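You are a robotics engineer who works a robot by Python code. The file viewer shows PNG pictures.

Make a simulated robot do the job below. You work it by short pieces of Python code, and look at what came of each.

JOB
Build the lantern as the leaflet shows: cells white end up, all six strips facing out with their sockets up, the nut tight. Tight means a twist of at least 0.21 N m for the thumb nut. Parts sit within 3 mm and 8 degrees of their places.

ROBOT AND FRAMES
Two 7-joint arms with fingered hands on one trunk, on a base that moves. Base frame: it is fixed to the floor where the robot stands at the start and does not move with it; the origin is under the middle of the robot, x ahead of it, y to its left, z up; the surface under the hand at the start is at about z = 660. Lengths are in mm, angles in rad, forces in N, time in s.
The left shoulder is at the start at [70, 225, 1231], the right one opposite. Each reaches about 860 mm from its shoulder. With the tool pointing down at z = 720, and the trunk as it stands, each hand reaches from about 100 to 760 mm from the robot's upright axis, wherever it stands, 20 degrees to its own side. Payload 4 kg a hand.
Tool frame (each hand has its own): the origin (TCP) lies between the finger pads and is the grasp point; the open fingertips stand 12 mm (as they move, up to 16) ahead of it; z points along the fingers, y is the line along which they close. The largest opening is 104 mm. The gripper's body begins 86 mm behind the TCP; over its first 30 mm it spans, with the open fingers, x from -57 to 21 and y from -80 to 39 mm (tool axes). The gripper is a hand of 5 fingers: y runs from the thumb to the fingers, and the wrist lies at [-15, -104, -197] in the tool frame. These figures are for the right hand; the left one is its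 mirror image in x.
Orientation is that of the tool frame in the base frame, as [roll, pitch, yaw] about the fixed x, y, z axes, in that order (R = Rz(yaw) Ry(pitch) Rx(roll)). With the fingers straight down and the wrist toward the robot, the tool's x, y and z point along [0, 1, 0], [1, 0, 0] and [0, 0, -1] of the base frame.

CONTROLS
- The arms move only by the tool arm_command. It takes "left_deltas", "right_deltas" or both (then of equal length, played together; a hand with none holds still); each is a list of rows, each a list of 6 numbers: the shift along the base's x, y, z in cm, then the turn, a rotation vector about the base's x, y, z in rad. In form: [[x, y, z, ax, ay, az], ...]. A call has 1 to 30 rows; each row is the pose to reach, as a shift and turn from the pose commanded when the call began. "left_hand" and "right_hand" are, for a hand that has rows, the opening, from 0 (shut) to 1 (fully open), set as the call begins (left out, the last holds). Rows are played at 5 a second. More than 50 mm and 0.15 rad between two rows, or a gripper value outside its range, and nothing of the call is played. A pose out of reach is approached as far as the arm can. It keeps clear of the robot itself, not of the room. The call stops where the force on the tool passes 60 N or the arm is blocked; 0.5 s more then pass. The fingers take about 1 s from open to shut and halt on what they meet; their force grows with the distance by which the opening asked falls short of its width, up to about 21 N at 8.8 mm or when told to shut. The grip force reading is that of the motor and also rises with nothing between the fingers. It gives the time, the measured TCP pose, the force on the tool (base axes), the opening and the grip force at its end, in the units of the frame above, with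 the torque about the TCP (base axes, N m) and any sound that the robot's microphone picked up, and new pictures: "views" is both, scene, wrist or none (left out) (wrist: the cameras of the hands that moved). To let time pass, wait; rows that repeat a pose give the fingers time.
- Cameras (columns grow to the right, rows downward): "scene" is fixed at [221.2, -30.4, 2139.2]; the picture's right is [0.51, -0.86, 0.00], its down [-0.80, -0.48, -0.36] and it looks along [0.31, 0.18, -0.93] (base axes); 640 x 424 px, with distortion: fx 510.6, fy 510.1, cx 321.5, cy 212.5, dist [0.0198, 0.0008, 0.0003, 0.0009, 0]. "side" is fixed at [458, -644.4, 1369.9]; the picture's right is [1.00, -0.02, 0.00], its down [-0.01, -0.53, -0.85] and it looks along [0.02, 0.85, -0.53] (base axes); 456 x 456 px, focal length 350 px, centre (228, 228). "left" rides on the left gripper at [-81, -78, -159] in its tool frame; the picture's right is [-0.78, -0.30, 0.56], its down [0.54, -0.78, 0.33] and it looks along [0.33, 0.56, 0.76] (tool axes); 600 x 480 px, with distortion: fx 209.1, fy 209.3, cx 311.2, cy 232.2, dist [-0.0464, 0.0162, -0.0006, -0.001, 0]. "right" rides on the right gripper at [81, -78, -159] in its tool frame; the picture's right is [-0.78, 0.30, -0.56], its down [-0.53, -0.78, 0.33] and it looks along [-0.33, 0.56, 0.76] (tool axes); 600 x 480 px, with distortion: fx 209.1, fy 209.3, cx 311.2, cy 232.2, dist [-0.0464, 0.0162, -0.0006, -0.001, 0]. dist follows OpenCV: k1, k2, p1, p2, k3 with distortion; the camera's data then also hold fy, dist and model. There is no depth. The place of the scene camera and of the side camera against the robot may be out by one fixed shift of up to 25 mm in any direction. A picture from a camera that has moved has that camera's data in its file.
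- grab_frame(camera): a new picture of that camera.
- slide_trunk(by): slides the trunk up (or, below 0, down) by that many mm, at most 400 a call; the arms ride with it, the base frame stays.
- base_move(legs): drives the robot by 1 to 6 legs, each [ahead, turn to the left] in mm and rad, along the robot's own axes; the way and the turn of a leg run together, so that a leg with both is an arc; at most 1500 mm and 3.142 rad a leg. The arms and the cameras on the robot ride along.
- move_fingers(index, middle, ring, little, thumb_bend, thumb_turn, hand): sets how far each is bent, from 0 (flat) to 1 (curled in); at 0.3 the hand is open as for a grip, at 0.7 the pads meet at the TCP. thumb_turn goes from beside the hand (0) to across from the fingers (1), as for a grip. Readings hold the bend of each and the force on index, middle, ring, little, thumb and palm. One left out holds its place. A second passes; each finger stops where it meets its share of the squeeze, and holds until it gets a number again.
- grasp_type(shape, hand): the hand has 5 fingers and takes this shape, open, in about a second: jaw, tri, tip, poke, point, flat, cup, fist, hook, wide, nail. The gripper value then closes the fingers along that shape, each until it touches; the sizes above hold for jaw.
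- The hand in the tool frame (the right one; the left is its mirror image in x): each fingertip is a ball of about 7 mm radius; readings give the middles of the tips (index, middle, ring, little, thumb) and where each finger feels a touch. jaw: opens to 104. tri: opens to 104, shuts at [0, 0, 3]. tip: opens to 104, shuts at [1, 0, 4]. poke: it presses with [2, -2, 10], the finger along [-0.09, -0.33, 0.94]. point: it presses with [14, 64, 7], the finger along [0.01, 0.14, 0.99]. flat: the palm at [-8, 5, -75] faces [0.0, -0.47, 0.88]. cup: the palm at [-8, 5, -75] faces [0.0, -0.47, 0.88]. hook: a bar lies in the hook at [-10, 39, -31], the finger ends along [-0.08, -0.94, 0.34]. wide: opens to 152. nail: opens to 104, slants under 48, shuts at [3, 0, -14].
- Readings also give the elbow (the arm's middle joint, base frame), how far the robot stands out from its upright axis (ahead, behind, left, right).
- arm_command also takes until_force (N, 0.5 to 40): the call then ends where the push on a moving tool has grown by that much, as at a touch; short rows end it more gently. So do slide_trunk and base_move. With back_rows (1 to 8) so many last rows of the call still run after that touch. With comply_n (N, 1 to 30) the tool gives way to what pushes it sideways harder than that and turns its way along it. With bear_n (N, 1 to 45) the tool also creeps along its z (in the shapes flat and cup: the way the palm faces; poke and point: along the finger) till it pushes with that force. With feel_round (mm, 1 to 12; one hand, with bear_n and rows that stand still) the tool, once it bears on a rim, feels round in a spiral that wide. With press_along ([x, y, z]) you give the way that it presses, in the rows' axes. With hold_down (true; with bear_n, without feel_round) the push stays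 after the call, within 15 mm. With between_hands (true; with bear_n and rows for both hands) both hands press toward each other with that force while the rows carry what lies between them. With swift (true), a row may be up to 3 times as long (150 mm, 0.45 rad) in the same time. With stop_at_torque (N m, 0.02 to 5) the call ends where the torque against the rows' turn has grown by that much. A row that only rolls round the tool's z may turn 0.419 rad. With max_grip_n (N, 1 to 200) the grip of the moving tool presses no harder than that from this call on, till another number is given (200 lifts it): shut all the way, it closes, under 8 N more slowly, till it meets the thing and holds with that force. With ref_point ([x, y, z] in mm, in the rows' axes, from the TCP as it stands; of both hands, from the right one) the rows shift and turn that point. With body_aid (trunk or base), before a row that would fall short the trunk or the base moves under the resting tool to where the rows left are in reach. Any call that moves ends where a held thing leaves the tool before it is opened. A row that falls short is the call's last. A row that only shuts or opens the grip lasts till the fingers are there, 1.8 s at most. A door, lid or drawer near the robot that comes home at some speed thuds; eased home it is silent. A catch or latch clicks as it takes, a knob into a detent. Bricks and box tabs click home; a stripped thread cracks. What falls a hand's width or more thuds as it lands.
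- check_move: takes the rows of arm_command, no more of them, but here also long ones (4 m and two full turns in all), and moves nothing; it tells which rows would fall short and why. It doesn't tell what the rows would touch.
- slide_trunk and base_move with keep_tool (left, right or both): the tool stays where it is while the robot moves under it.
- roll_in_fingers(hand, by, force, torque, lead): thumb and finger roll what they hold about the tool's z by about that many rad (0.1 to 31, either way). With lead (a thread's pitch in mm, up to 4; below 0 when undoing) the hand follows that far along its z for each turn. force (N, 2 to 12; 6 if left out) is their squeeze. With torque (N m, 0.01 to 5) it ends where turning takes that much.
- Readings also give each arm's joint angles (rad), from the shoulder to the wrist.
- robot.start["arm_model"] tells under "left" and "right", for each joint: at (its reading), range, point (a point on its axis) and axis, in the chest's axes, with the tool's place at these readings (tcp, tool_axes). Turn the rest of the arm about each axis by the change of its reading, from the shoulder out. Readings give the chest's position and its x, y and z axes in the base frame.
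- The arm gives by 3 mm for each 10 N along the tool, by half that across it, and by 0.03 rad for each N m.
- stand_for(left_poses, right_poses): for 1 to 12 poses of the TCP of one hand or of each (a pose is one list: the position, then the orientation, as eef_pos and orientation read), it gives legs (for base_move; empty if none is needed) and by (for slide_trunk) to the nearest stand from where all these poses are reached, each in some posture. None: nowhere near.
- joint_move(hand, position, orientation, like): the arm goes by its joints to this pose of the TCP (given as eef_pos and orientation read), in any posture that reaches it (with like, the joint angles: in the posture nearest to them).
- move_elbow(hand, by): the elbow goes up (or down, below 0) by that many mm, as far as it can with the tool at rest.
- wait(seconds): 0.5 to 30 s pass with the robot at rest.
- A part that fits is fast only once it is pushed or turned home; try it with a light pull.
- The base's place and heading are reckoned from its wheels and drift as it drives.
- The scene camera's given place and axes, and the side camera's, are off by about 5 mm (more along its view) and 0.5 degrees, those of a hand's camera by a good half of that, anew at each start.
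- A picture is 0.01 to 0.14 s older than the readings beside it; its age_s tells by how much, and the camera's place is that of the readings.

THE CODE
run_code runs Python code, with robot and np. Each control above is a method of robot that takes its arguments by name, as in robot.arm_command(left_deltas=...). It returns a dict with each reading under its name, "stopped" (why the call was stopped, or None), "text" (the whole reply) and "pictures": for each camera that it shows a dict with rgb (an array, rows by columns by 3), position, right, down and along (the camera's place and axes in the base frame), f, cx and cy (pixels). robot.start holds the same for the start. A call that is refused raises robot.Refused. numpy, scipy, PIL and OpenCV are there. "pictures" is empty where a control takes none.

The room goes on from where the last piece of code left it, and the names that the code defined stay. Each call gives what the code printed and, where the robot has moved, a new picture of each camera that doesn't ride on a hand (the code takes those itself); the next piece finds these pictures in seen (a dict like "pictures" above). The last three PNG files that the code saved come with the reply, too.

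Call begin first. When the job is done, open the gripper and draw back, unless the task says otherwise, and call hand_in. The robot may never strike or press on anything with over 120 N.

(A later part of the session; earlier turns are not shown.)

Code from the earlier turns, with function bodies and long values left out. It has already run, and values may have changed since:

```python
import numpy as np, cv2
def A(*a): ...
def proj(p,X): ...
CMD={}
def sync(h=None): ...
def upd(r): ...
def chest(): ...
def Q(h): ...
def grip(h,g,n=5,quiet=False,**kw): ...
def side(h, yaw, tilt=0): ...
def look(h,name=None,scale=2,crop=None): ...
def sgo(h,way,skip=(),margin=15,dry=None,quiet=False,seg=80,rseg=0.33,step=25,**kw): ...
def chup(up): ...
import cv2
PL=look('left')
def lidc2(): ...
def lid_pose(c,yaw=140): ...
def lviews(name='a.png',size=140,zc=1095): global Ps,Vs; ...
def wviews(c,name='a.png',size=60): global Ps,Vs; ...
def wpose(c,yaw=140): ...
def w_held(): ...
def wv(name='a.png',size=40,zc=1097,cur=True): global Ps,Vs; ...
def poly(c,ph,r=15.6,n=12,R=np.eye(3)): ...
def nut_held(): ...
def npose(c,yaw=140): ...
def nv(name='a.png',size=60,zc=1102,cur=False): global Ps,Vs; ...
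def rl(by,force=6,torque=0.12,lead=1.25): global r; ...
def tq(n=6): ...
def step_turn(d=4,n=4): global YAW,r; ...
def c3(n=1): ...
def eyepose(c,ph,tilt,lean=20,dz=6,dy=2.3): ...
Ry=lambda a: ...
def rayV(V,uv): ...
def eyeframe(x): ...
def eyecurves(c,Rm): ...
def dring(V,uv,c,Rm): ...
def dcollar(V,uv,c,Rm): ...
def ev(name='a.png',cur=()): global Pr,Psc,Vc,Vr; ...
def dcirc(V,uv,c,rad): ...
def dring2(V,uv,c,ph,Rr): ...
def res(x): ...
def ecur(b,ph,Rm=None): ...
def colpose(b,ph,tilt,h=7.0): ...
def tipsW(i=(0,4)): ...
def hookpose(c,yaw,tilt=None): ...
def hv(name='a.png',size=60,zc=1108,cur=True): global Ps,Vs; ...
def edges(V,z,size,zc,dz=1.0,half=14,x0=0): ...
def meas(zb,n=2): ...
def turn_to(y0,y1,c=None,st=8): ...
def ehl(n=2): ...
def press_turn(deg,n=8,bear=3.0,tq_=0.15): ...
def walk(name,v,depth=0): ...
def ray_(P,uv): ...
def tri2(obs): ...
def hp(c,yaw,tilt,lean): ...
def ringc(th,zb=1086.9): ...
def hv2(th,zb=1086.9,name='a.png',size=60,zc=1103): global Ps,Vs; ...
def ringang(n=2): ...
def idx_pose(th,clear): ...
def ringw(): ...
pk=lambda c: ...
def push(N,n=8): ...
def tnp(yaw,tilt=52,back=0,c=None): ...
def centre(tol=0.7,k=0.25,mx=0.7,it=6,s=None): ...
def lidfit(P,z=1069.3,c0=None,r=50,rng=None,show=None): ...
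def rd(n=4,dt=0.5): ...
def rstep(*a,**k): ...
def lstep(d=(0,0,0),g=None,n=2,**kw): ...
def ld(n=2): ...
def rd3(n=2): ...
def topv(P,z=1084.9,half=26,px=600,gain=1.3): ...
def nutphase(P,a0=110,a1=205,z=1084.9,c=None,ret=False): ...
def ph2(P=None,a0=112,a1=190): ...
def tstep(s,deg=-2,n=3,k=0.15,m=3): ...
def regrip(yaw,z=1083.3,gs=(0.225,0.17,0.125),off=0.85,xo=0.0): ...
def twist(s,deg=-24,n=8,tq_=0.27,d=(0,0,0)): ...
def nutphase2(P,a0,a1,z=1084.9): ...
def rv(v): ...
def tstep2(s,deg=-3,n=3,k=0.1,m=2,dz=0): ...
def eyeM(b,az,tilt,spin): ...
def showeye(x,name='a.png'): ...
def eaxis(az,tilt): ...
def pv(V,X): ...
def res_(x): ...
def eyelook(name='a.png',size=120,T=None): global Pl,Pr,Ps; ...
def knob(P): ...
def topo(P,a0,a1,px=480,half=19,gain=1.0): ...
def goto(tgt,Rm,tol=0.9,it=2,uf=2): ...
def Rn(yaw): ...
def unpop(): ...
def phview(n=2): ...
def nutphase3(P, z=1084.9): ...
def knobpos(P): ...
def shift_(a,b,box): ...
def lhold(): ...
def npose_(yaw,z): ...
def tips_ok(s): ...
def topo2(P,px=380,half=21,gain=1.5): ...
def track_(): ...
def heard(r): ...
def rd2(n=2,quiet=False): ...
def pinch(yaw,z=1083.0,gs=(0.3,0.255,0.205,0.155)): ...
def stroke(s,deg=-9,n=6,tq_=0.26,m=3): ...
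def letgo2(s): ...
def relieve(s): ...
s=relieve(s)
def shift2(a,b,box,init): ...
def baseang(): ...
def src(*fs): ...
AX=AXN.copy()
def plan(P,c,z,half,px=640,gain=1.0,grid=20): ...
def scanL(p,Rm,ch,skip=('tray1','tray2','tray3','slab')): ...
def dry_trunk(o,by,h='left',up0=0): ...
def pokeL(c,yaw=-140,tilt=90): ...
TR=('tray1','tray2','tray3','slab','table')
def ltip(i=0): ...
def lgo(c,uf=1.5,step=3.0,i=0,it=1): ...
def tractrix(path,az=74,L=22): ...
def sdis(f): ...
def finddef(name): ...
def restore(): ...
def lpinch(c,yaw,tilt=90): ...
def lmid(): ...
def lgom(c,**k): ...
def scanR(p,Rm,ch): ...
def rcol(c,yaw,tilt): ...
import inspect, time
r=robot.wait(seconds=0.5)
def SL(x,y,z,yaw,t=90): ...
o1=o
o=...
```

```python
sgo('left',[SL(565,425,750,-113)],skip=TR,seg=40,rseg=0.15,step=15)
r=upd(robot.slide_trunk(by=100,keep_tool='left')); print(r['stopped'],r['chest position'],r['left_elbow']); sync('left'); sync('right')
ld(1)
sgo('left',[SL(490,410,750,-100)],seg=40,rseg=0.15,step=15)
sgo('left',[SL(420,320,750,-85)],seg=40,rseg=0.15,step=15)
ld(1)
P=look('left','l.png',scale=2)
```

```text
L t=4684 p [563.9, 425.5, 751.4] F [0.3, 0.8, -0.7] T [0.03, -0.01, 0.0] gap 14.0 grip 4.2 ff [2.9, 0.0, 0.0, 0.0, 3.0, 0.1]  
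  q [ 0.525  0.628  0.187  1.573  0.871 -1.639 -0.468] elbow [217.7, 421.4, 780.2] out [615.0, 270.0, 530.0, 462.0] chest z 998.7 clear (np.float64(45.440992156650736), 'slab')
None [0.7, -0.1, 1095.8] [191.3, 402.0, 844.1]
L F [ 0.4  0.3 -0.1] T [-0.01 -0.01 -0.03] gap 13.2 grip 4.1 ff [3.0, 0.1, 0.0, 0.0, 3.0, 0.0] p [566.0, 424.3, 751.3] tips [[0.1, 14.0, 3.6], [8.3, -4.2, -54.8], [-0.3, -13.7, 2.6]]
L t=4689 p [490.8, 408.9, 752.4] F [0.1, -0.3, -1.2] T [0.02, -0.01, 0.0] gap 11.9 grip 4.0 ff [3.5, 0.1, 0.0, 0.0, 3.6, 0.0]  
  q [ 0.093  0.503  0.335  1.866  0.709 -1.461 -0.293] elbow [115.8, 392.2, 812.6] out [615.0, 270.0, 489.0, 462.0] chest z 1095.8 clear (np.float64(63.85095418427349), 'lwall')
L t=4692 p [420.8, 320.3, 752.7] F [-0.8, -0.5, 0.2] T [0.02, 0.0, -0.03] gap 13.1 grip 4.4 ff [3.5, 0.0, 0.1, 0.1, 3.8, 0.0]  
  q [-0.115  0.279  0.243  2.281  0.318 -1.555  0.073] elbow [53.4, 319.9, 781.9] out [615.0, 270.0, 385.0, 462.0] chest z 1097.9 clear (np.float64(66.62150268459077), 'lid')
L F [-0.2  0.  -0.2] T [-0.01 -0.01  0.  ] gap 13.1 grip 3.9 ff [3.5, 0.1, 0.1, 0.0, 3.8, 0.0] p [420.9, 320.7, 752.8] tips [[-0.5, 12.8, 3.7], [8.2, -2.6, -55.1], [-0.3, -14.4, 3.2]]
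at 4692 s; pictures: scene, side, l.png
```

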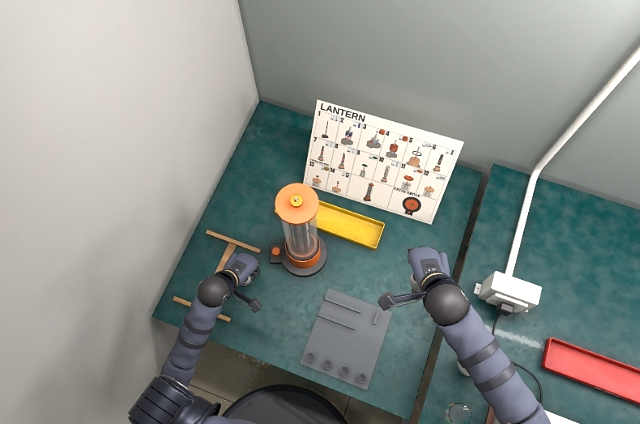

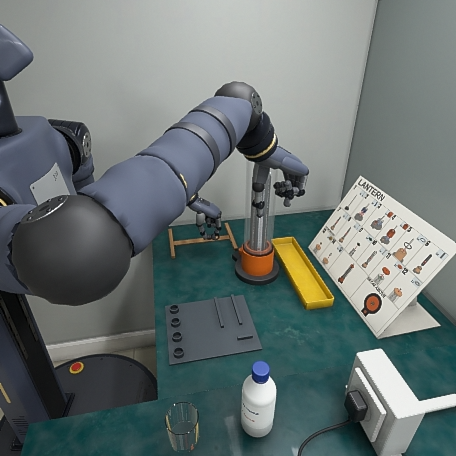

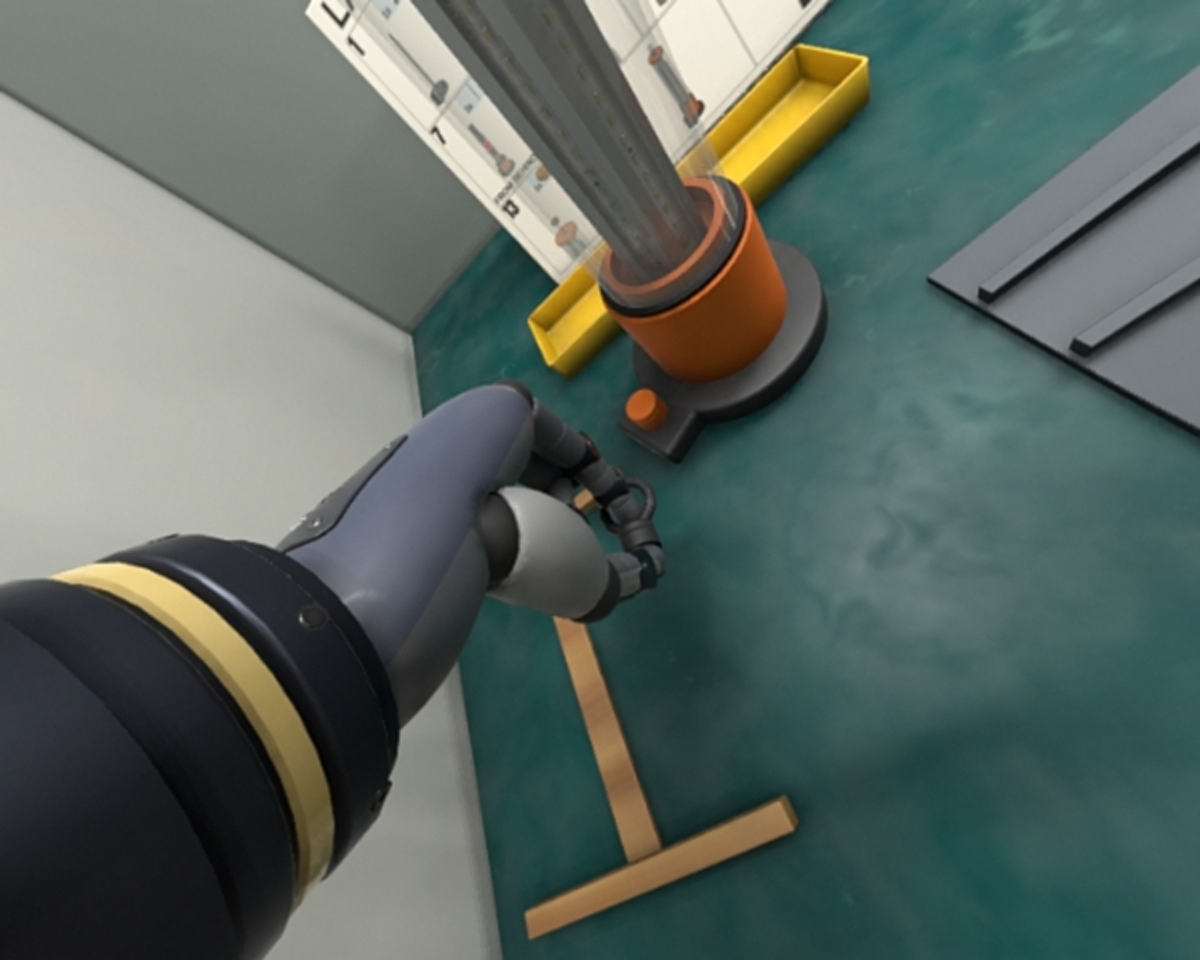

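```python
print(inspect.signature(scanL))
ch=chest()
for xy in [(420,215),(470,180),(570,90),(590,50),(610,100)]:
    for yl in (-110,-90,-60,-30,0,20,40):
        p,Rm=lpinch((*xy,670),yl,90)
        b=scanL(p,Rm,ch)
        print(xy,'L yaw',yl,'ring az',yl+90,b)
    print()
```

```text
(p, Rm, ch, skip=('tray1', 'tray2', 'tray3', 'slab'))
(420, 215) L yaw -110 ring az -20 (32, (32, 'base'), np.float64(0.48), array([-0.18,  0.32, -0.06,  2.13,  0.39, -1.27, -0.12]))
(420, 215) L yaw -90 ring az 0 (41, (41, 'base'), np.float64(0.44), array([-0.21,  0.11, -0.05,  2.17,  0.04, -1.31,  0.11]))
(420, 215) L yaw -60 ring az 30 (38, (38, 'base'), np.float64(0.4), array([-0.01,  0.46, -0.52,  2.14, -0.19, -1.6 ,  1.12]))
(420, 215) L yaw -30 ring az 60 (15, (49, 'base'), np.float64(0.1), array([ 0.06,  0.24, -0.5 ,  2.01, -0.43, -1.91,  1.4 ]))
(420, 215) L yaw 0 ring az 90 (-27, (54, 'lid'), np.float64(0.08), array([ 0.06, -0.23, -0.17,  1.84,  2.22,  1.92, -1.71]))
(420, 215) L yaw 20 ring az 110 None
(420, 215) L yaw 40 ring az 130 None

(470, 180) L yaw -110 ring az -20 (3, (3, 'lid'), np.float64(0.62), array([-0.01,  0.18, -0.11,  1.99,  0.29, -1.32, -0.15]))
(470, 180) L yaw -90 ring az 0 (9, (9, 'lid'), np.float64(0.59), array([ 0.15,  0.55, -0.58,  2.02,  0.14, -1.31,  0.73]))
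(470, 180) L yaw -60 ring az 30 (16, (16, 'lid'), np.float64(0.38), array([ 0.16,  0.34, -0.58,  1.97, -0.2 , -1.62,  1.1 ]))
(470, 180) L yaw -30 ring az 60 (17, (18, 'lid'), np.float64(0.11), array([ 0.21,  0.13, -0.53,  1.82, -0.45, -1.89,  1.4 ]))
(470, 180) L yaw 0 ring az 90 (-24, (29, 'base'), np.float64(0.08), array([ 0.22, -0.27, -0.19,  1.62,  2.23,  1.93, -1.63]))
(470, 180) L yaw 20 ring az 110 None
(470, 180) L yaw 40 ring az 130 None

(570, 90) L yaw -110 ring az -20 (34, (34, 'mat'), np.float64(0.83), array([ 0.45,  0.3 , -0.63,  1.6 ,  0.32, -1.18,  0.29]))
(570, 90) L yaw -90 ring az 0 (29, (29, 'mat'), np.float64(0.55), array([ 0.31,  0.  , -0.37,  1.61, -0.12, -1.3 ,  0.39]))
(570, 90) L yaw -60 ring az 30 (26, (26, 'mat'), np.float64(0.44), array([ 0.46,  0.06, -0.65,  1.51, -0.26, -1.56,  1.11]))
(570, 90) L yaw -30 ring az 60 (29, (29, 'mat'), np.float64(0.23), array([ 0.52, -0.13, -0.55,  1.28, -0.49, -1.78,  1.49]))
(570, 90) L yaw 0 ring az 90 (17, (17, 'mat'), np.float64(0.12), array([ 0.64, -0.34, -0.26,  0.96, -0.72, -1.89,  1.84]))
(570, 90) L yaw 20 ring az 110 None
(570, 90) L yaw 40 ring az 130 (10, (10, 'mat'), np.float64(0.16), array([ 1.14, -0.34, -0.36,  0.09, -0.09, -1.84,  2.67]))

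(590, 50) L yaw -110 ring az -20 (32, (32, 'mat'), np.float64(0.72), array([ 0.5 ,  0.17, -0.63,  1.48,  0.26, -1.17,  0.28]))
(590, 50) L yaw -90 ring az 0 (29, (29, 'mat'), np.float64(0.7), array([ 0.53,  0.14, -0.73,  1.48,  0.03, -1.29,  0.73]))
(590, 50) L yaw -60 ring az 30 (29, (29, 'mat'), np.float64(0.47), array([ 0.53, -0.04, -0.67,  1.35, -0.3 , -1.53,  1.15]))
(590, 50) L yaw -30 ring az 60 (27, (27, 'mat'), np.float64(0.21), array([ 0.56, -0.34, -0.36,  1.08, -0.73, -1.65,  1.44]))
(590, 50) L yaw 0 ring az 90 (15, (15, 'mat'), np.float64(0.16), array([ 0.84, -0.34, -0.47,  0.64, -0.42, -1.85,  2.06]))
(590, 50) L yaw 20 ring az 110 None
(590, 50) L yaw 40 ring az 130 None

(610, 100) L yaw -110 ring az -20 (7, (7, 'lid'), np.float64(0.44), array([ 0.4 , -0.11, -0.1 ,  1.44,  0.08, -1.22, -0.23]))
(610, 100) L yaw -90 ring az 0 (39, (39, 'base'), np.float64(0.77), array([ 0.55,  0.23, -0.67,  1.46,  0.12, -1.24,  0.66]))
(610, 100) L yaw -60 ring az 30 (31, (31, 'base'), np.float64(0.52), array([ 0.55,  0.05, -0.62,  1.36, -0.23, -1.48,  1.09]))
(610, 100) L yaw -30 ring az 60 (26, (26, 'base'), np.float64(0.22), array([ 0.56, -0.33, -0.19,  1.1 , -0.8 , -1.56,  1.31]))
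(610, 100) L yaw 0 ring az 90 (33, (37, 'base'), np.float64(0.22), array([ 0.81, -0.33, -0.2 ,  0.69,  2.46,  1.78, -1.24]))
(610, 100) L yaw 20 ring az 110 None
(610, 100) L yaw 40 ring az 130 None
at 4692 s; pictures: none, as the robot has not moved
```

```python
for xy in [(470,180),(570,90),(590,50)]:
    for yr in (45,60,75,90,110,130,150):
        out=[]
        for t in (45,60,90,120,130):
            b=scanR(*rcol((*xy,669),yr,t),ch)
            out.append((t,b[0] if b else None))
        print(xy,yr,out)
print('rod')
for up in (0,90,150):
  for yr in (70,90,110,122,135):
    out=[]
    for t in (25,31,40,50,60):
        b=scanR(*rcol((AX[0],AX[1],1100),yr,t),chup(up))
        out.append((t,(b[0],b[4]) if b else None))
    print(up,yr,out)
```

```text
(470, 180) 45 [(45, 32), (60, 49), (90, None), (120, None), (130, None)]
(470, 180) 60 [(45, 26), (60, 52), (90, None), (120, None), (130, None)]
(470, 180) 75 [(45, 25), (60, 49), (90, 39), (120, None), (130, None)]
(470, 180) 90 [(45, 25), (60, 49), (90, 53), (120, None), (130, None)]
(470, 180) 110 [(45, 25), (60, 49), (90, 64), (120, None), (130, None)]
(470, 180) 130 [(45, 25), (60, 49), (90, 71), (120, 47), (130, 34)]
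(470, 180) 150 [(45, 29), (60, 50), (90, 73), (120, 67), (130, 53)]
(570, 90) 45 [(45, 25), (60, 49), (90, -31), (120, None), (130, None)]
(570, 90) 60 [(45, 25), (60, 49), (90, -20), (120, None), (130, None)]
(570, 90) 75 [(45, 25), (60, 49), (90, 5), (120, None), (130, None)]
(570, 90) 90 [(45, 25), (60, 49), (90, 34), (120, None), (130, None)]
(570, 90) 110 [(45, 30), (60, 47), (90, 73), (120, 52), (130, 39)]
(570, 90) 130 [(45, 51), (60, 55), (90, 69), (120, 63), (130, 48)]
(570, 90) 150 [(45, None), (60, 69), (90, 62), (120, 55), (130, 27)]
(590, 50) 45 [(45, 25), (60, 49), (90, 11), (120, None), (130, None)]
(590, 50) 60 [(45, 25), (60, 49), (90, 13), (120, None), (130, None)]
(590, 50) 75 [(45, 25), (60, 42), (90, 29), (120, None), (130, None)]
(590, 50) 90 [(45, 28), (60, 50), (90, 54), (120, -1), (130, None)]
(590, 50) 110 [(45, 43), (60, 59), (90, 64), (120, 58), (130, 54)]
(590, 50) 130 [(45, 42), (60, 35), (90, 54), (120, 55), (130, 28)]
(590, 50) 150 [(45, None), (60, 59), (90, 42), (120, 55), (130, 27)]
rod
0 70 [(25, (60, np.float64(0.4))), (31, (71, np.float64(0.47))), (40, (71, np.float64(0.48))), (50, (60, np.float64(0.4))), (60, (45, np.float64(0.3)))]
0 90 [(25, (74, np.float64(0.67))), (31, (79, np.float64(0.64))), (40, (88, np.float64(0.59))), (50, (76, np.float64(0.51))), (60, (62, np.float64(0.41)))]
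0 110 [(25, (74, np.float64(0.66))), (31, (79, np.float64(0.63))), (40, (88, np.float64(0.59))), (50, (78, np.float64(0.52))), (60, (66, np.float64(0.44)))]
0 122 [(25, (74, np.float64(0.56))), (31, (79, np.float64(0.55))), (40, (77, np.float64(0.52))), (50, (70, np.float64(0.47))), (60, (61, np.float64(0.41)))]
0 135 [(25, (56, np.float64(0.37))), (31, (55, np.float64(0.37))), (40, (53, np.float64(0.35))), (50, (50, np.float64(0.33))), (60, (46, np.float64(0.31)))]
90 70 [(25, (64, np.float64(0.43))), (31, (65, np.float64(0.44))), (40, (72, np.float64(0.48))), (50, (61, np.float64(0.41))), (60, (48, np.float64(0.32)))]
90 90 [(25, (74, np.float64(0.67))), (31, (80, np.float64(0.65))), (40, (88, np.float64(0.6))), (50, (79, np.float64(0.53))), (60, (65, np.float64(0.44)))]
90 110 [(25, (74, np.float64(0.53))), (31, (79, np.float64(0.65))), (40, (88, np.float64(0.61))), (50, (83, np.float64(0.55))), (60, (72, np.float64(0.48)))]
90 122 [(25, (74, np.float64(0.57))), (31, (79, np.float64(0.57))), (40, (82, np.float64(0.55))), (50, (77, np.float64(0.51))), (60, (69, np.float64(0.46)))]
90 135 [(25, (60, np.float64(0.4))), (31, (61, np.float64(0.4))), (40, (61, np.float64(0.41))), (50, (60, np.float64(0.4))), (60, (58, np.float64(0.39)))]
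150 70 [(25, (66, np.float64(0.44))), (31, (66, np.float64(0.44))), (40, (72, np.float64(0.48))), (50, (61, np.float64(0.41))), (60, (48, np.float64(0.32)))]
150 90 [(25, (74, np.float64(0.66))), (31, (80, np.float64(0.64))), (40, (88, np.float64(0.6))), (50, (79, np.float64(0.53))), (60, (66, np.float64(0.44)))]
150 110 [(25, (74, np.float64(0.66))), (31, (80, np.float64(0.53))), (40, (88, np.float64(0.61))), (50, (84, np.float64(0.56))), (60, (73, np.float64(0.49)))]
150 122 [(25, (74, np.float64(0.56))), (31, (80, np.float64(0.56))), (40, (83, np.float64(0.55))), (50, (78, np.float64(0.52))), (60, (71, np.float64(0.47)))]
150 135 [(25, (56, np.float64(0.37))), (31, (59, np.float64(0.39))), (40, (61, np.float64(0.41))), (50, (62, np.float64(0.41))), (60, (61, np.float64(0.4)))]
at 4692 s; pictures: none, as the robot has not moved
```

```python
for xy in [(590,50),(600,20),(600,-10),(580,70)]:
    for yl in (-170,-160,-150,-140,-125):
        p,Rm=lpinch((*xy,670),yl,90)
        b=scanL(p,Rm,ch)
        print(xy,'L yaw',yl,'ring az',yl+90,b)
    print()
```

```text
(590, 50) L yaw -170 ring az -80 (-11, (-11, 'lid'), np.float64(0.52), array([ 0.64, -0.04, -0.19,  1.09,  0.68, -1.48, -1.2 ]))
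(590, 50) L yaw -160 ring az -70 (-10, (-10, 'lid'), np.float64(0.47), array([ 0.57, -0.08, -0.12,  1.19,  0.56, -1.45, -1.06]))
(590, 50) L yaw -150 ring az -60 (-2, (-2, 'lid'), np.float64(0.24), array([ 0.52, -0.31,  0.19,  1.28,  0.21, -1.46, -1.11]))
(590, 50) L yaw -140 ring az -50 (10, (10, 'lid'), np.float64(0.74), array([ 0.56,  0.19, -0.55,  1.35,  0.68, -1.16, -0.42]))
(590, 50) L yaw -125 ring az -35 (34, (34, 'lid'), np.float64(0.55), array([ 0.43, -0.  , -0.32,  1.44,  0.31, -1.22, -0.29]))

(600, 20) L yaw -170 ring az -80 (21, (21, 'lid'), np.float64(0.24), array([ 0.69, -0.31,  0.22,  0.99,  0.26, -1.53, -1.4 ]))
(600, 20) L yaw -160 ring az -70 (21, (21, 'lid'), np.float64(0.24), array([ 0.62, -0.32,  0.18,  1.1 ,  0.24, -1.47, -1.23]))
(600, 20) L yaw -150 ring az -60 (26, (26, 'lid'), np.float64(0.37), array([ 0.55, -0.18, -0.08,  1.2 ,  0.39, -1.36, -0.91]))
(600, 20) L yaw -140 ring az -50 (37, (37, 'lid'), np.float64(0.31), array([ 0.49, -0.24, -0.04,  1.27,  0.25, -1.31, -0.78]))
(600, 20) L yaw -125 ring az -35 (37, (37, 'mat'), np.float64(0.77), array([ 0.65,  0.22, -0.8 ,  1.35,  0.53, -1.05,  0.1 ]))

(600, -10) L yaw -170 ring az -80 (38, (38, 'lid'), np.float64(0.4), array([ 0.7 , -0.15, -0.19,  0.95,  0.6 , -1.4 , -1.17]))
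(600, -10) L yaw -160 ring az -70 (47, (47, 'mat'), np.float64(0.36), array([ 0.63, -0.19, -0.14,  1.06,  0.48, -1.36, -1.03]))
(600, -10) L yaw -150 ring az -60 (43, (43, 'mat'), np.float64(0.32), array([ 0.56, -0.23, -0.1 ,  1.16,  0.35, -1.32, -0.88]))
(600, -10) L yaw -140 ring az -50 (39, (39, 'mat'), np.float64(0.56), array([ 0.59,  0.01, -0.51,  1.23,  0.54, -1.15, -0.42]))
(600, -10) L yaw -125 ring az -35 (35, (35, 'mat'), np.float64(0.7), array([ 0.67,  0.15, -0.82,  1.31,  0.49, -1.05,  0.13]))

(580, 70) L yaw -170 ring az -80 (-32, (-32, 'lid'), np.float64(0.49), array([ 0.6 ,  0.01, -0.18,  1.16,  0.72, -1.51, -1.19]))
(580, 70) L yaw -160 ring az -70 (-28, (-28, 'lid'), np.float64(0.93), array([ 0.75,  0.38, -0.86,  1.26,  1.19, -1.08, -0.73]))
(580, 70) L yaw -150 ring az -60 (-19, (-19, 'lid'), np.float64(0.89), array([ 0.65,  0.34, -0.72,  1.34,  0.97, -1.1 , -0.54]))
(580, 70) L yaw -140 ring az -50 (-4, (-4, 'lid'), np.float64(0.94), array([ 0.65,  0.39, -0.81,  1.42,  0.86, -1.03, -0.26]))
(580, 70) L yaw -125 ring az -35 (22, (22, 'lid'), np.float64(0.61), array([ 0.4 ,  0.06, -0.33,  1.5 ,  0.36, -1.24, -0.28]))
at 4692 s; pictures: none, as the robot has not moved
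```

```python
t0=time.time()
for xy in [(400,200),(420,170),(440,160),(400,160),(380,220)]:
    for yl in (-150,-135,-120):
        b=scanL(*lpinch((*xy,670),yl,90),ch)
        yr=yl+90+180
        out=[]
        for t in (45,52):
            c=scanR(*rcol((*xy,669),yr,t),ch); out.append(c[:5] if c else None)
        print(xy,yl,b[:3] if b else None,'| R',yr,out)
print(time.time()-t0)
```

```text
(400, 200) -150 (34, (34, 'mat'), np.float64(0.39)) | R 120 [(25, (25, 'mat'), (32, 'base'), 44, np.float64(0.58)), (37, (37, 'mat'), (34, 'base'), 103, np.float64(0.68))]
(400, 200) -135 (38, (38, 'mat'), np.float64(0.44)) | R 135 [(25, (25, 'mat'), (33, 'base'), 73, np.float64(0.58)), (37, (37, 'mat'), (37, 'base'), 73, np.float64(0.58))]
(400, 200) -120 (46, (46, 'mat'), np.float64(0.46)) | R 150 [(25, (25, 'mat'), (20, 'base'), 89, np.float64(0.49)), (37, (37, 'mat'), (27, 'base'), 91, np.float64(0.52))]
(420, 170) -150 (13, (13, 'mat'), np.float64(0.4)) | R 120 [(25, (25, 'mat'), (29, 'base'), 68, np.float64(0.65)), (37, (37, 'mat'), (30, 'base'), 60, np.float64(0.62))]
(420, 170) -135 (16, (16, 'mat'), np.float64(0.46)) | R 135 [(25, (25, 'mat'), (25, 'base'), 90, np.float64(0.63)), (37, (37, 'mat'), (27, 'base'), 91, np.float64(0.63))]
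(420, 170) -120 (22, (22, 'mat'), np.float64(0.5)) | R 150 [(25, (25, 'mat'), (27, 'base'), 102, np.float64(0.54)), (37, (37, 'mat'), (31, 'base'), 105, np.float64(0.57))]
(440, 160) -150 (12, (12, 'mat'), np.float64(0.4)) | R 120 [(25, (25, 'mat'), (22, 'base'), 78, np.float64(0.66)), (37, (37, 'mat'), (23, 'base'), 72, np.float64(0.64))]
(440, 160) -135 (13, (13, 'mat'), np.float64(0.62)) | R 135 [(25, (25, 'mat'), (16, 'base'), 98, np.float64(0.63)), (37, (37, 'mat'), (19, 'base'), 100, np.float64(0.64))]
(440, 160) -120 (19, (19, 'mat'), np.float64(0.56)) | R 150 [(25, (25, 'mat'), (16, 'base'), 110, np.float64(0.53)), (37, (37, 'mat'), (20, 'base'), 40, np.float64(0.32))]
(400, 160) -150 (12, (12, 'mat'), np.float64(0.4)) | R 120 [(25, (25, 'mat'), (49, 'base'), 70, np.float64(0.68)), (37, (37, 'mat'), (49, 'base'), 61, np.float64(0.66))]
(400, 160) -135 (12, (12, 'mat'), np.float64(0.47)) | R 135 [(25, (25, 'mat'), (45, 'base'), 91, np.float64(0.68)), (37, (37, 'mat'), (47, 'base'), 91, np.float64(0.68))]
(400, 160) -120 (15, (15, 'mat'), np.float64(0.45)) | R 150 [(25, (25, 'mat'), (47, 'base'), 100, np.float64(0.6)), (37, (37, 'mat'), (51, 'base'), 103, np.float64(0.62))]
(380, 220) -150 (54, (54, 'mat'), np.float64(0.39)) | R 120 [(25, (25, 'mat'), (46, 'base'), 26, np.float64(0.54)), (37, (37, 'mat'), (49, 'base'), 100, np.float64(0.66))]
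(380, 220) -135 (50, (58, 'mat'), np.float64(0.43)) | R 135 [(25, (25, 'mat'), (42, 'base'), 60, np.float64(0.55)), (37, (37, 'mat'), (48, 'base'), 58, np.float64(0.54))]
(380, 220) -120 (29, (29, 'lwall'), np.float64(0.41)) | R 150 [(26, (26, 'mat'), (25, 'base'), 162, np.float64(0.57)), (38, (38, 'mat'), (33, 'base'), 80, np.float64(0.49))]
2.882323980331421
at 4692 s; pictures: none, as the robot has not moved
```

```python
LP=A(390,205)
way=[SL(400,260,745,-110),SL(*LP,725,-140),SL(*LP,695,-140)]
o=sgo('left',way,dry=(Q('left'),CMD['left'],None),seg=40,rseg=0.15)
o2=sgo('left',[SL(*LP,673,-140)],skip=('table','mat'),dry=o[:3],seg=40,rseg=0.15)
if o[3][0]>15 and o[4]<0.01:
    sgo('left',way,seg=40,rseg=0.15,step=15)
    ld(1)
    P=look('left','l.png',scale=3,crop=(230,170,400,330))
```

```text
dry [390. 205. 695.] (19.3, 'slab') 0.001 elbow moves [] [-0.15  0.43 -0.02  2.14  0.81 -1.4  -0.58] elbow [ 46. 362. 798.] arm/body 79 153
dry [390. 205. 673.] (-2.7, 'slab') 0 elbow moves [] [-0.17  0.42 -0.03  2.09  0.8  -1.34 -0.62] elbow [ 39. 358. 797.] arm/body 82 149
L t=4699 p [390.5, 204.6, 697.6] F [0.1, 0.0, 0.3] T [0.0, 0.01, 0.02] gap 11.7 grip 2.8 ff [2.2, 0.0, 0.0, 0.0, 2.6, 0.0]  
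  q [-0.141  0.426 -0.017  2.147  0.812 -1.407 -0.578] elbow [47.7, 362.6, 798.4] out [615.0, 270.0, 430.0, 462.0] chest z 1099.4 clear (np.float64(22.73320955506017), 'slab')
L F [ 0.3 -0.3 -0.1] T [-0.01  0.02 -0.01] gap 11.2 grip 2.4 ff [2.9, 0.1, 0.0, 0.0, 3.4, 0.0] p [390.6, 204.5, 697.5] tips [[0.0, 12.1, 4.2], [7.9, -2.9, -53.5], [-1.2, -12.8, 4.0]]
at 4699 s; pictures: scene, side, l.png
```

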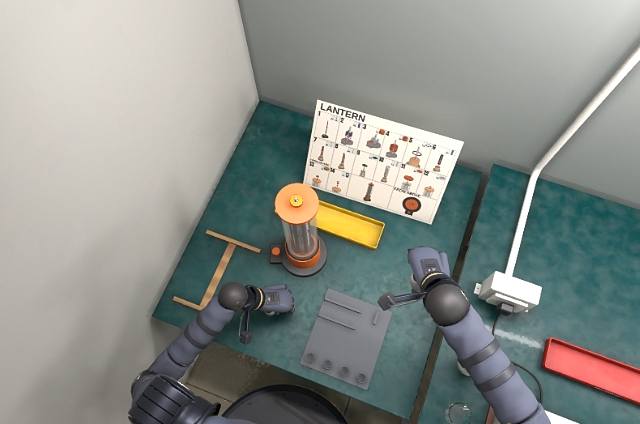

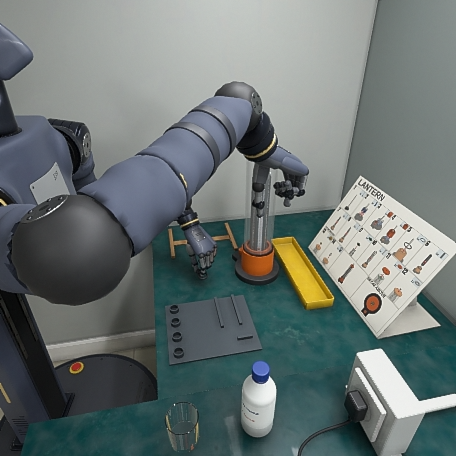

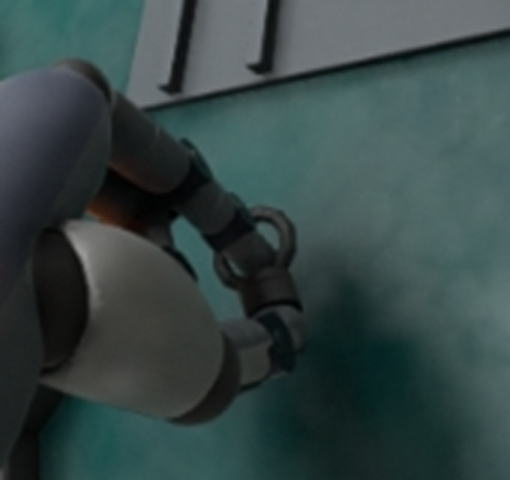

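```python
r=lstep((0,0,-16),n=6); ld(1)
r=lstep((0,0,-11),n=14,until_force=2.2); F,r=ld(1)
print(ltip(0).round(1),ltip(4).round(1))
sync('left')
P=look('left','l0.png',scale=3,crop=(230,170,400,330))
```

```text
L F [-0.2 -0.2 -0.1] T [ 0.02 -0.01  0.  ] gap 11.7 grip 2.7 ff [2.4, 0.0, 0.0, 0.0, 2.8, 0.1] p [389.8, 202.6, 682.5] tips [[-0.3, 12.5, 3.6], [7.9, -2.9, -53.5], [-1.0, -14.3, 2.8]]
STOP stopped in row 13 (left hand): the force on the tool changed by as much as was asked; the commanded pose now lies on the row's line, as far along as the tool got
L F [-0.4 -0.1  0.9] T [-0.02 -0.01 -0.01] gap 13.8 grip 3.5 ff [3.3, 0.0, 0.0, 0.0, 3.9, 0.1] p [390.5, 204.6, 672.7] tips [[-1.1, 12.0, 3.9], [7.9, -2.9, -53.5], [-0.6, -14.7, 3.3]]
[397.1 194.3 668.5] [380.4 215.1 669.1]
at 4705 s; pictures: scene, side, l0.png
```

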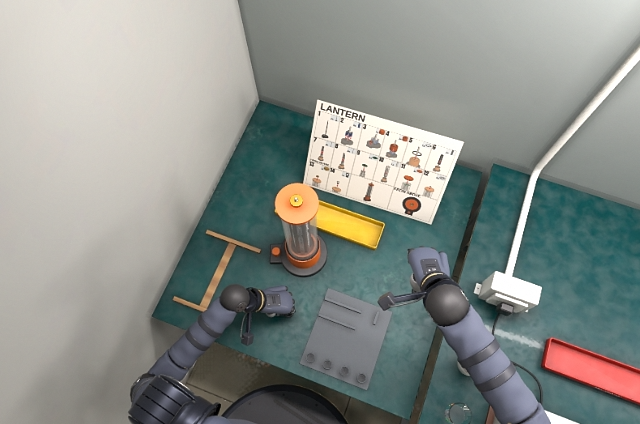

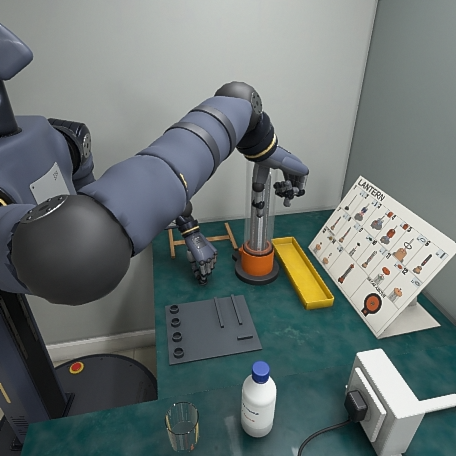

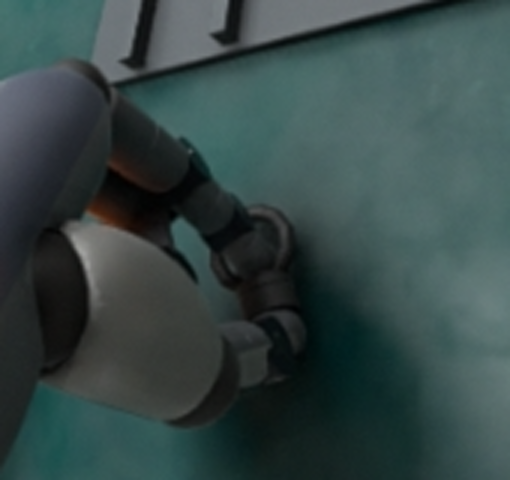

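```python
r=lstep((0,0,0),g=0.19,n=5); F,r=ld(1)
P0=look('left')
r=lstep((0,0,8),n=5); F,r=ld(1)
P1=look('left')
r=lstep((0,0,22),n=5); F,r=ld(1)
P2=look('left')
from PIL import Image
im=np.hstack([np.array(Image.fromarray(P_['rgb'][190:340,250:400]).resize((450,450),Image.BICUBIC)) for P_ in (P0,P1,P2)])
Image.fromarray(im).save('l.png')
sync('left')
```

```text
L F [-0.3  0.   0.8] T [-0.03  0.   -0.02] gap 18.2 grip 0.1 ff [0.0, 0.0, 0.0, 0.1, 0.5, 0.0] p [390.6, 204.5, 672.6] tips [[-1.1, 15.4, 4.4], [7.9, -2.9, -53.5], [-0.4, -18.0, 3.2]]
L F [-0.4  0.2 -0.1] T [0.01 0.02 0.01] gap 20.1 grip 0.0 ff [0.0, 0.0, 0.0, 0.0, 0.0, 0.0] p [389.4, 203.0, 680.0] tips [[0.4, 16.5, 4.5], [9.5, -3.4, -47.5], [-0.4, -18.0, 3.2]]
L F [-0.2  0.1 -0.1] T [-0.04  0.01 -0.01] gap 20.1 grip 0.1 ff [0.0, 0.1, 0.0, 0.0, 0.0, 0.0] p [389.7, 204.7, 701.5] tips [[0.4, 16.5, 4.5], [9.5, -3.4, -47.5], [-0.4, -18.0, 3.2]]
at 4711 s; pictures: scene, side, l.png
```

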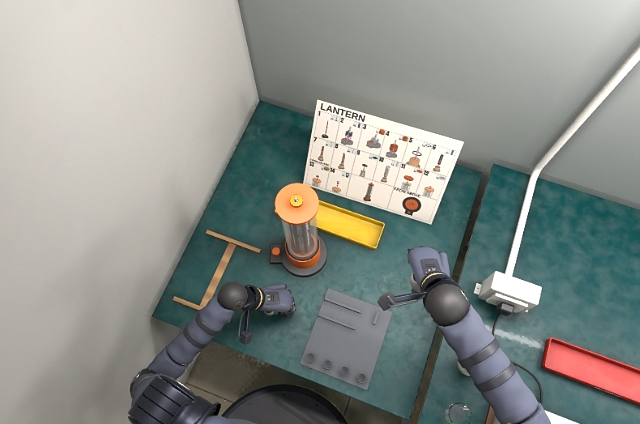

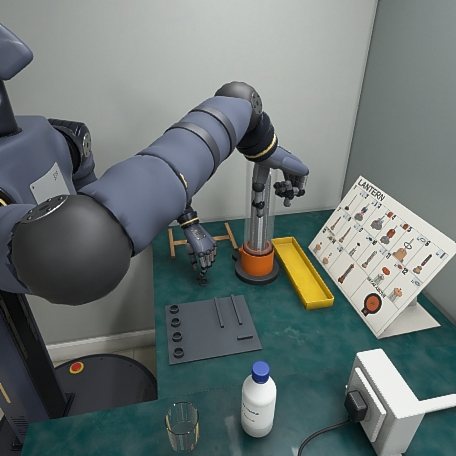

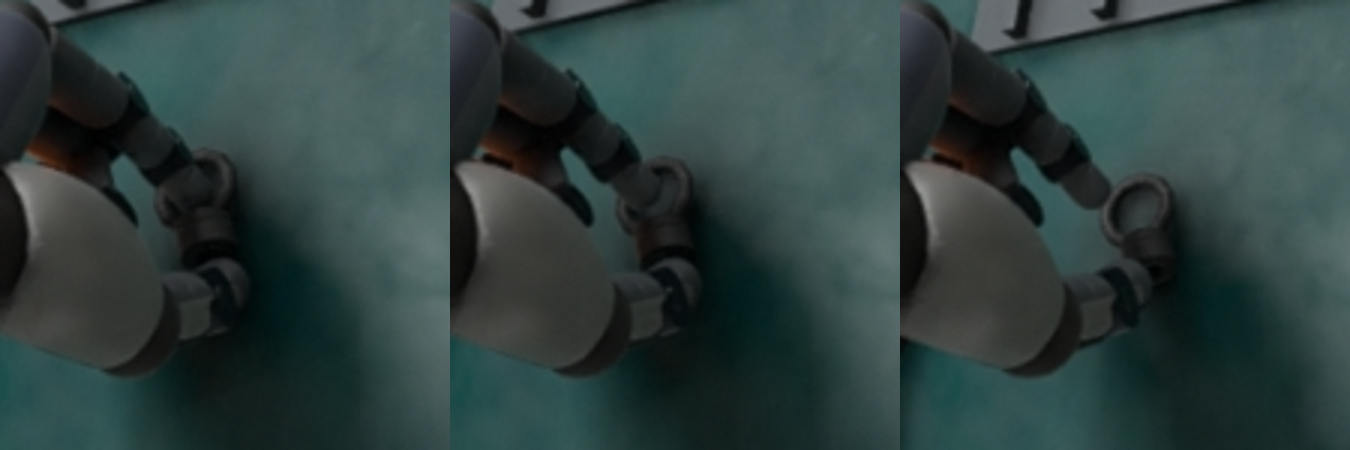

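```python
sgo('left',[SL(390,215,730,-135),SL(405,260,735,-115)],seg=40,rseg=0.15,step=20)
Pa=look('left')
sgo('left',[SL(420,320,745,-90)],seg=40,rseg=0.15,step=20)
Pb=look('left')
```

```text
L t=4714 p [405.9, 259.2, 734.9] F [0.2, 0.7, 0.8] T [-0.03, -0.01, 0.03] gap 20.1 grip 0.1 ff [0.1, 0.0, 0.0, 0.1, 0.1, 0.0]  
  q [-0.161  0.386  0.147  2.251  0.642 -1.464 -0.241] elbow [44.6, 354.5, 793.6] out [615.0, 270.0, 418.0, 462.0] chest z 1099.5 clear (np.float64(59.83647457547727), 'slab')
L t=4716 p [418.8, 320.9, 745.2] F [0.0, -0.4, -0.2] T [-0.02, 0.0, 0.02] gap 20.1 grip 0.0 ff [0.0, 0.1, 0.1, 0.0, 0.0, 0.1]  
  q [-0.138  0.319  0.25   2.255  0.403 -1.506  0.023] elbow [47.7, 330.4, 789.4] out [615.0, 270.0, 399.0, 462.0] chest z 1099.5 clear (np.float64(63.13213673858479), 'lid')
at 4716 s; pictures: scene, side
```

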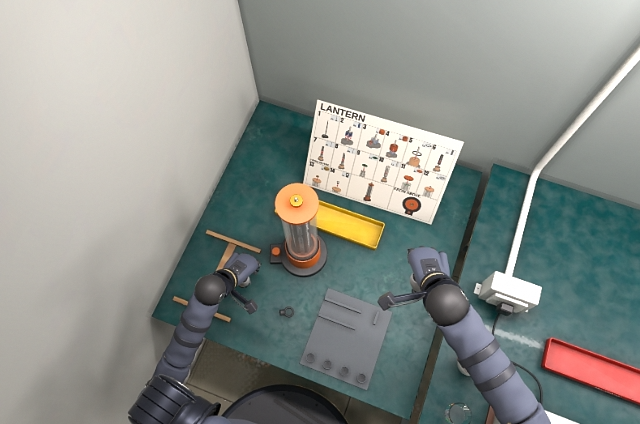

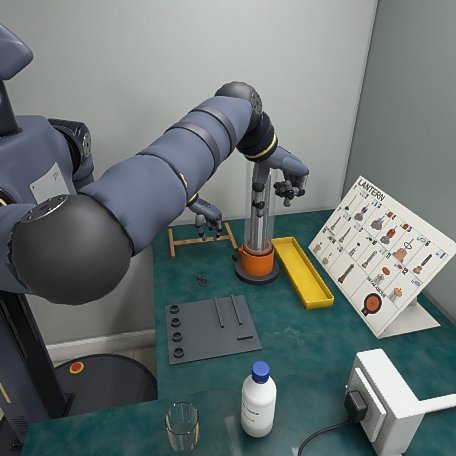

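```python
ims=[plan(P_,(392,200),667,35,px=420,gain=g,grid=10) for P_,g in ((P2,2.0),(Pa,1.5),(Pb,1.5))]
Image.fromarray(np.hstack(ims)).save('l.png')
```

```text
at 4716 s; pictures: l.png
```

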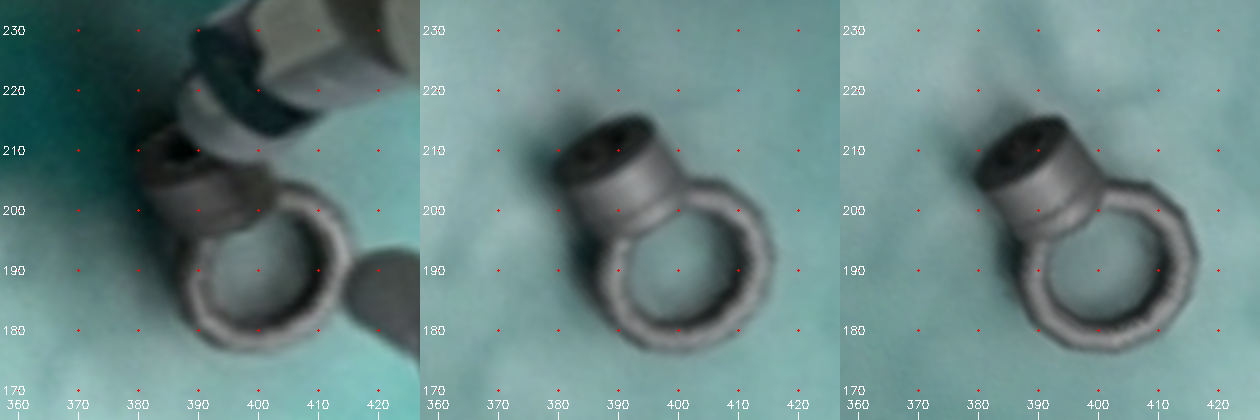

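```python
def ovl(P,curves,c,half=35,px=420,gain=1.5,cols=None):
    # virtual pinhole view centred on c with model curves
    o=np.array(P['position']); d=A(c)-o; D=np.linalg.norm(d); d/=D
    rt=np.cross(d,[0,0,1.]); rt/=np.linalg.norm(rt); dn=np.cross(d,rt)
    u=np.linspace(-half,half,px); X,Y=np.meshgrid(u,u)
    W=A(c)+X.reshape(-1,1)*rt+Y.reshape(-1,1)*dn
    uv=proj(P,W)[:,:2].reshape(px,px,2).astype(np.float32)
    im=(cv2.remap(P['rgb'],uv[...,0],uv[...,1],cv2.INTER_CUBIC).astype(float)*gain).clip(0,255).astype(np.uint8)
    k=(px-1)/2/half
    for i,C in enumerate(curves):
        V=np.atleast_2d(C)-o; s=D/(V@d); x=(V@rt)*s*k+(px-1)/2; y=(V@dn)*s*k+(px-1)/2
        for a,b in zip(x,y): cv2.circle(im,(int(round(a)),int(round(b))),1,(255,255,0) if cols is None else cols[i],-1)
    return im
b=A(386.6,210.3,669.0)
ims=[ovl(P_,eyeM(b,-53,99,90),(393,202,666),half=28,gain=g) for P_,g in ((P2,2.0),(Pa,1.5),(Pb,1.5))]
Image.fromarray(np.hstack(ims)).save('l.png')
sync('right')
def SR(x,y,z,yaw,t=90): return (A(x,y,z),side('right',yaw,t))
cc=b+eaxis(-53,99)*6.5; print(cc)
p,Rm=rcol(cc,127,48)
way=[SR(500,20,900,125,70),SR(420,120,780,127,50),(p+A(0,0,45),Rm)]
o=sgo('right',way,dry=(Q('right'),CMD['right'],None))
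o2=sgo('right',[(p,Rm)],skip=('table','mat','slab'),dry=o[:3])
o3=sgo('right',[(p+A(0,0,45),Rm),SR(450,130,730,127,70),SR(560,80,730,120,100),SR(590,50,720,115,130),SR(590,50,675,115,130)],skip=('table','mat','slab'),dry=o2[:3])
```

```text
[390.464 205.173 667.983]
dry [392. 203. 715.] (34.3, 'mat') 0 elbow moves [25, 25] [ 1.12  0.18 -1.81  1.57  0.76 -0.36  1.39] elbow [ 362. -266.  951.] arm/body 52 200
dry [392. 203. 670.] (-5.6, 'slab') 0 elbow moves [24] [ 1.11  0.13 -1.95  1.45  0.59 -0.23  1.59] elbow [ 362. -249.  948.] arm/body 54 198
dry [590.  50. 675.] (-0.4, 'slab') 0 elbow moves [25, -44, -27, -16] [ 1.4  -0.29 -2.34  1.08  0.78 -1.19  1.24] elbow [ 375. -118. 1034.] arm/body 85 186
at 4716 s; pictures: l.png
```

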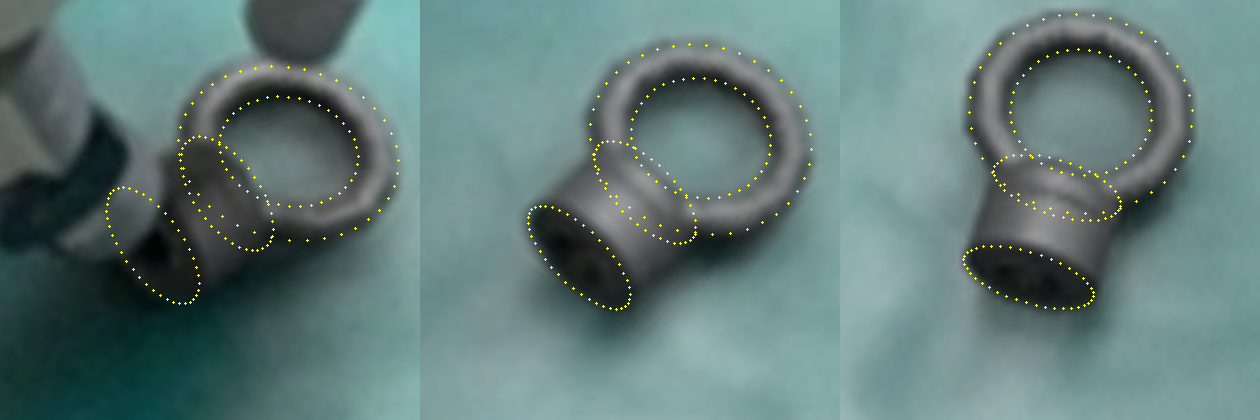

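```python
b=A(386.7,210.5,669.0); cc=b+eaxis(-53,99)*6.5; cc[2]=668.8
p,Rm=rcol(cc,127,48)
way=[SR(500,20,900,125,70),SR(420,120,780,127,50),(p+A(0,0,45),Rm)]
sgo('right',way)
grip('right',0.33)
sgo('right',[(p+A(0,0,16),Rm)],skip=('table','mat','slab'),step=10)
s=goto(p+A(0,0,16),Rm)
print(s['tips'].round(1), s['tips'].mean(0)-cc)
def balls(tips,r=7):
    th=np.linspace(0,2*np.pi,24,endpoint=False)
    return tips
PL=look('left'); PR=look('right')
def ballc(P,c,r=7):
    d=A(c)-P['position']; d/=np.linalg.norm(d); e1=np.cross(d,[0,0,1.]); e1/=np.linalg.norm(e1); e2=np.cross(d,e1)
    th=np.linspace(0,2*np.pi,24,endpoint=False)[:,None]; return A(c)+r*(np.cos(th)*e1+np.sin(th)*e2)
def show2(Ps,curves,c,tips,half=40,gains=(1.5,1.5),name='l.png',px=560):
    ims=[ovl(P_,list(curves)+[ballc(P_,t) for t in tips],c,half=half,px=px,gain=g,cols=[(255,255,0)]*len(curves)+[(255,0,0)]*len(tips)) for P_,g in zip(Ps,gains)]
    Image.fromarray(np.hstack(ims)).save(name)
show2((PL,PR),eyeM(b,-53,99,90),cc+A(0,0,6),s['tips'])
```

```text
R t=4726 p [393.7, 201.7, 715.6] F [-0.1, 0.3, 0.8] T [0.01, -0.01, 0.02] gap 53.2 grip 0.0 ff [0.1, 0.0, 0.0, 0.0, 0.2, 0.0]  
  q [ 1.103  0.195 -1.789  1.587  0.791 -0.379  1.34 ] elbow [360.4, -269.6, 946.1] out [475.0, 270.0, 397.0, 334.0] chest z 1096.3 clear (np.float64(36.48055106498875), 'mat')
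R t=4727 p [393.4, 201.4, 715.4] F [0.6, -0.5, -0.7] T [0.0, -0.01, 0.01] gap 34.6 grip 0.1 ff [0.0, 0.0, 0.0, 0.0, 0.0, 0.0]  
Traceback (most recent call last):
  File "code785", line 6, in <module>
    sgo('right',[(p+A(0,0,16),Rm)],skip=('table','mat','slab'),step=10)
    ~~~^^^^^^^^^^^^^^^^^^^^^^^^^^^^^^^^^^^^^^^^^^^^^^^^^^^^^^^^^^^^^^^^
  File "code71", line 29, in sgo
    if res[3][0]<margin or res[4]>0.01: raise RuntimeError('DRY %s e=%.3f'%(res[3],res[4]))
                                        ^^^^^^^^^^^^^^^^^^^^^^^^^^^^^^^^^^^^^^^^^^^^^^^^^^^
RuntimeError: DRY (11.2, 'slab') e=0.000
at 4727 s; pictures: scene, side
```

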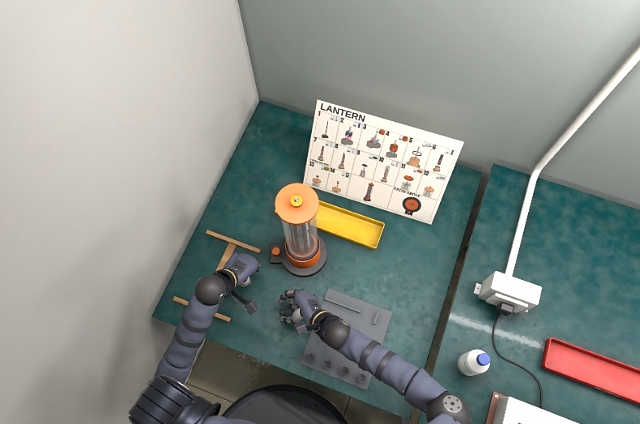

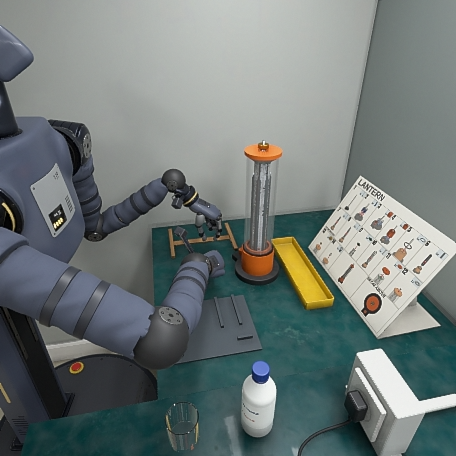

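```python
s=goto(p+A(0,0,14),Rm,uf=2.5)
print(s['tips'].round(1), s['tips'].mean(0)-cc)
PL=look('left'); PR=look('right')
def ballc(P,c,r=7):
    d=A(c)-P['position']; d/=np.linalg.norm(d); e1=np.cross(d,[0,0,1.]); e1/=np.linalg.norm(e1); e2=np.cross(d,e1)
    th=np.linspace(0,2*np.pi,24,endpoint=False)[:,None]; return A(c)+r*(np.cos(th)*e1+np.sin(th)*e2)
def show2(Ps,curves,c,tips,half=40,gains=(1.5,1.5),name='l.png',px=560):
    ims=[ovl(P_,list(curves)+[ballc(P_,t) for t in tips],c,half=half,px=px,gain=g,cols=[(255,255,0)]*len(curves)+[(255,0,0)]*len(tips)) for P_,g in zip(Ps,gains)]
    Image.fromarray(np.hstack(ims)).save(name)
show2((PL,PR),eyeM(b,-53,99,90),cc+A(0,0,6),s['tips'])
```

```text
F [ 0.   0.4 -0.2] Tz -0.044 ff [0.1 0.  0.1] grip 0.0 gap 34.6 z [712.6 713.3] r [163.4 208. ] az [-170. -164.] yaw 127.1
F [0.2 0.2 0. ] Tz -0.010 ff [0.  0.1 0. ] grip 0.0 gap 34.6 z [684.3 684.9] r [164.3 208.5] az [-172. -165.] yaw 126.7
F [ 0.  -0.  -0.2] Tz 0.021 ff [0. 0. 0.] grip 0.2 gap 34.6 z [680.2 681. ] r [163.8 208.2] az [-170. -164.] yaw 127.1
[[410.2 218.2 680.2]
 [371.4 188.4 681. ]] [ 0.246 -2.073 11.775]
at 4731 s; pictures: scene, side, l.png
```

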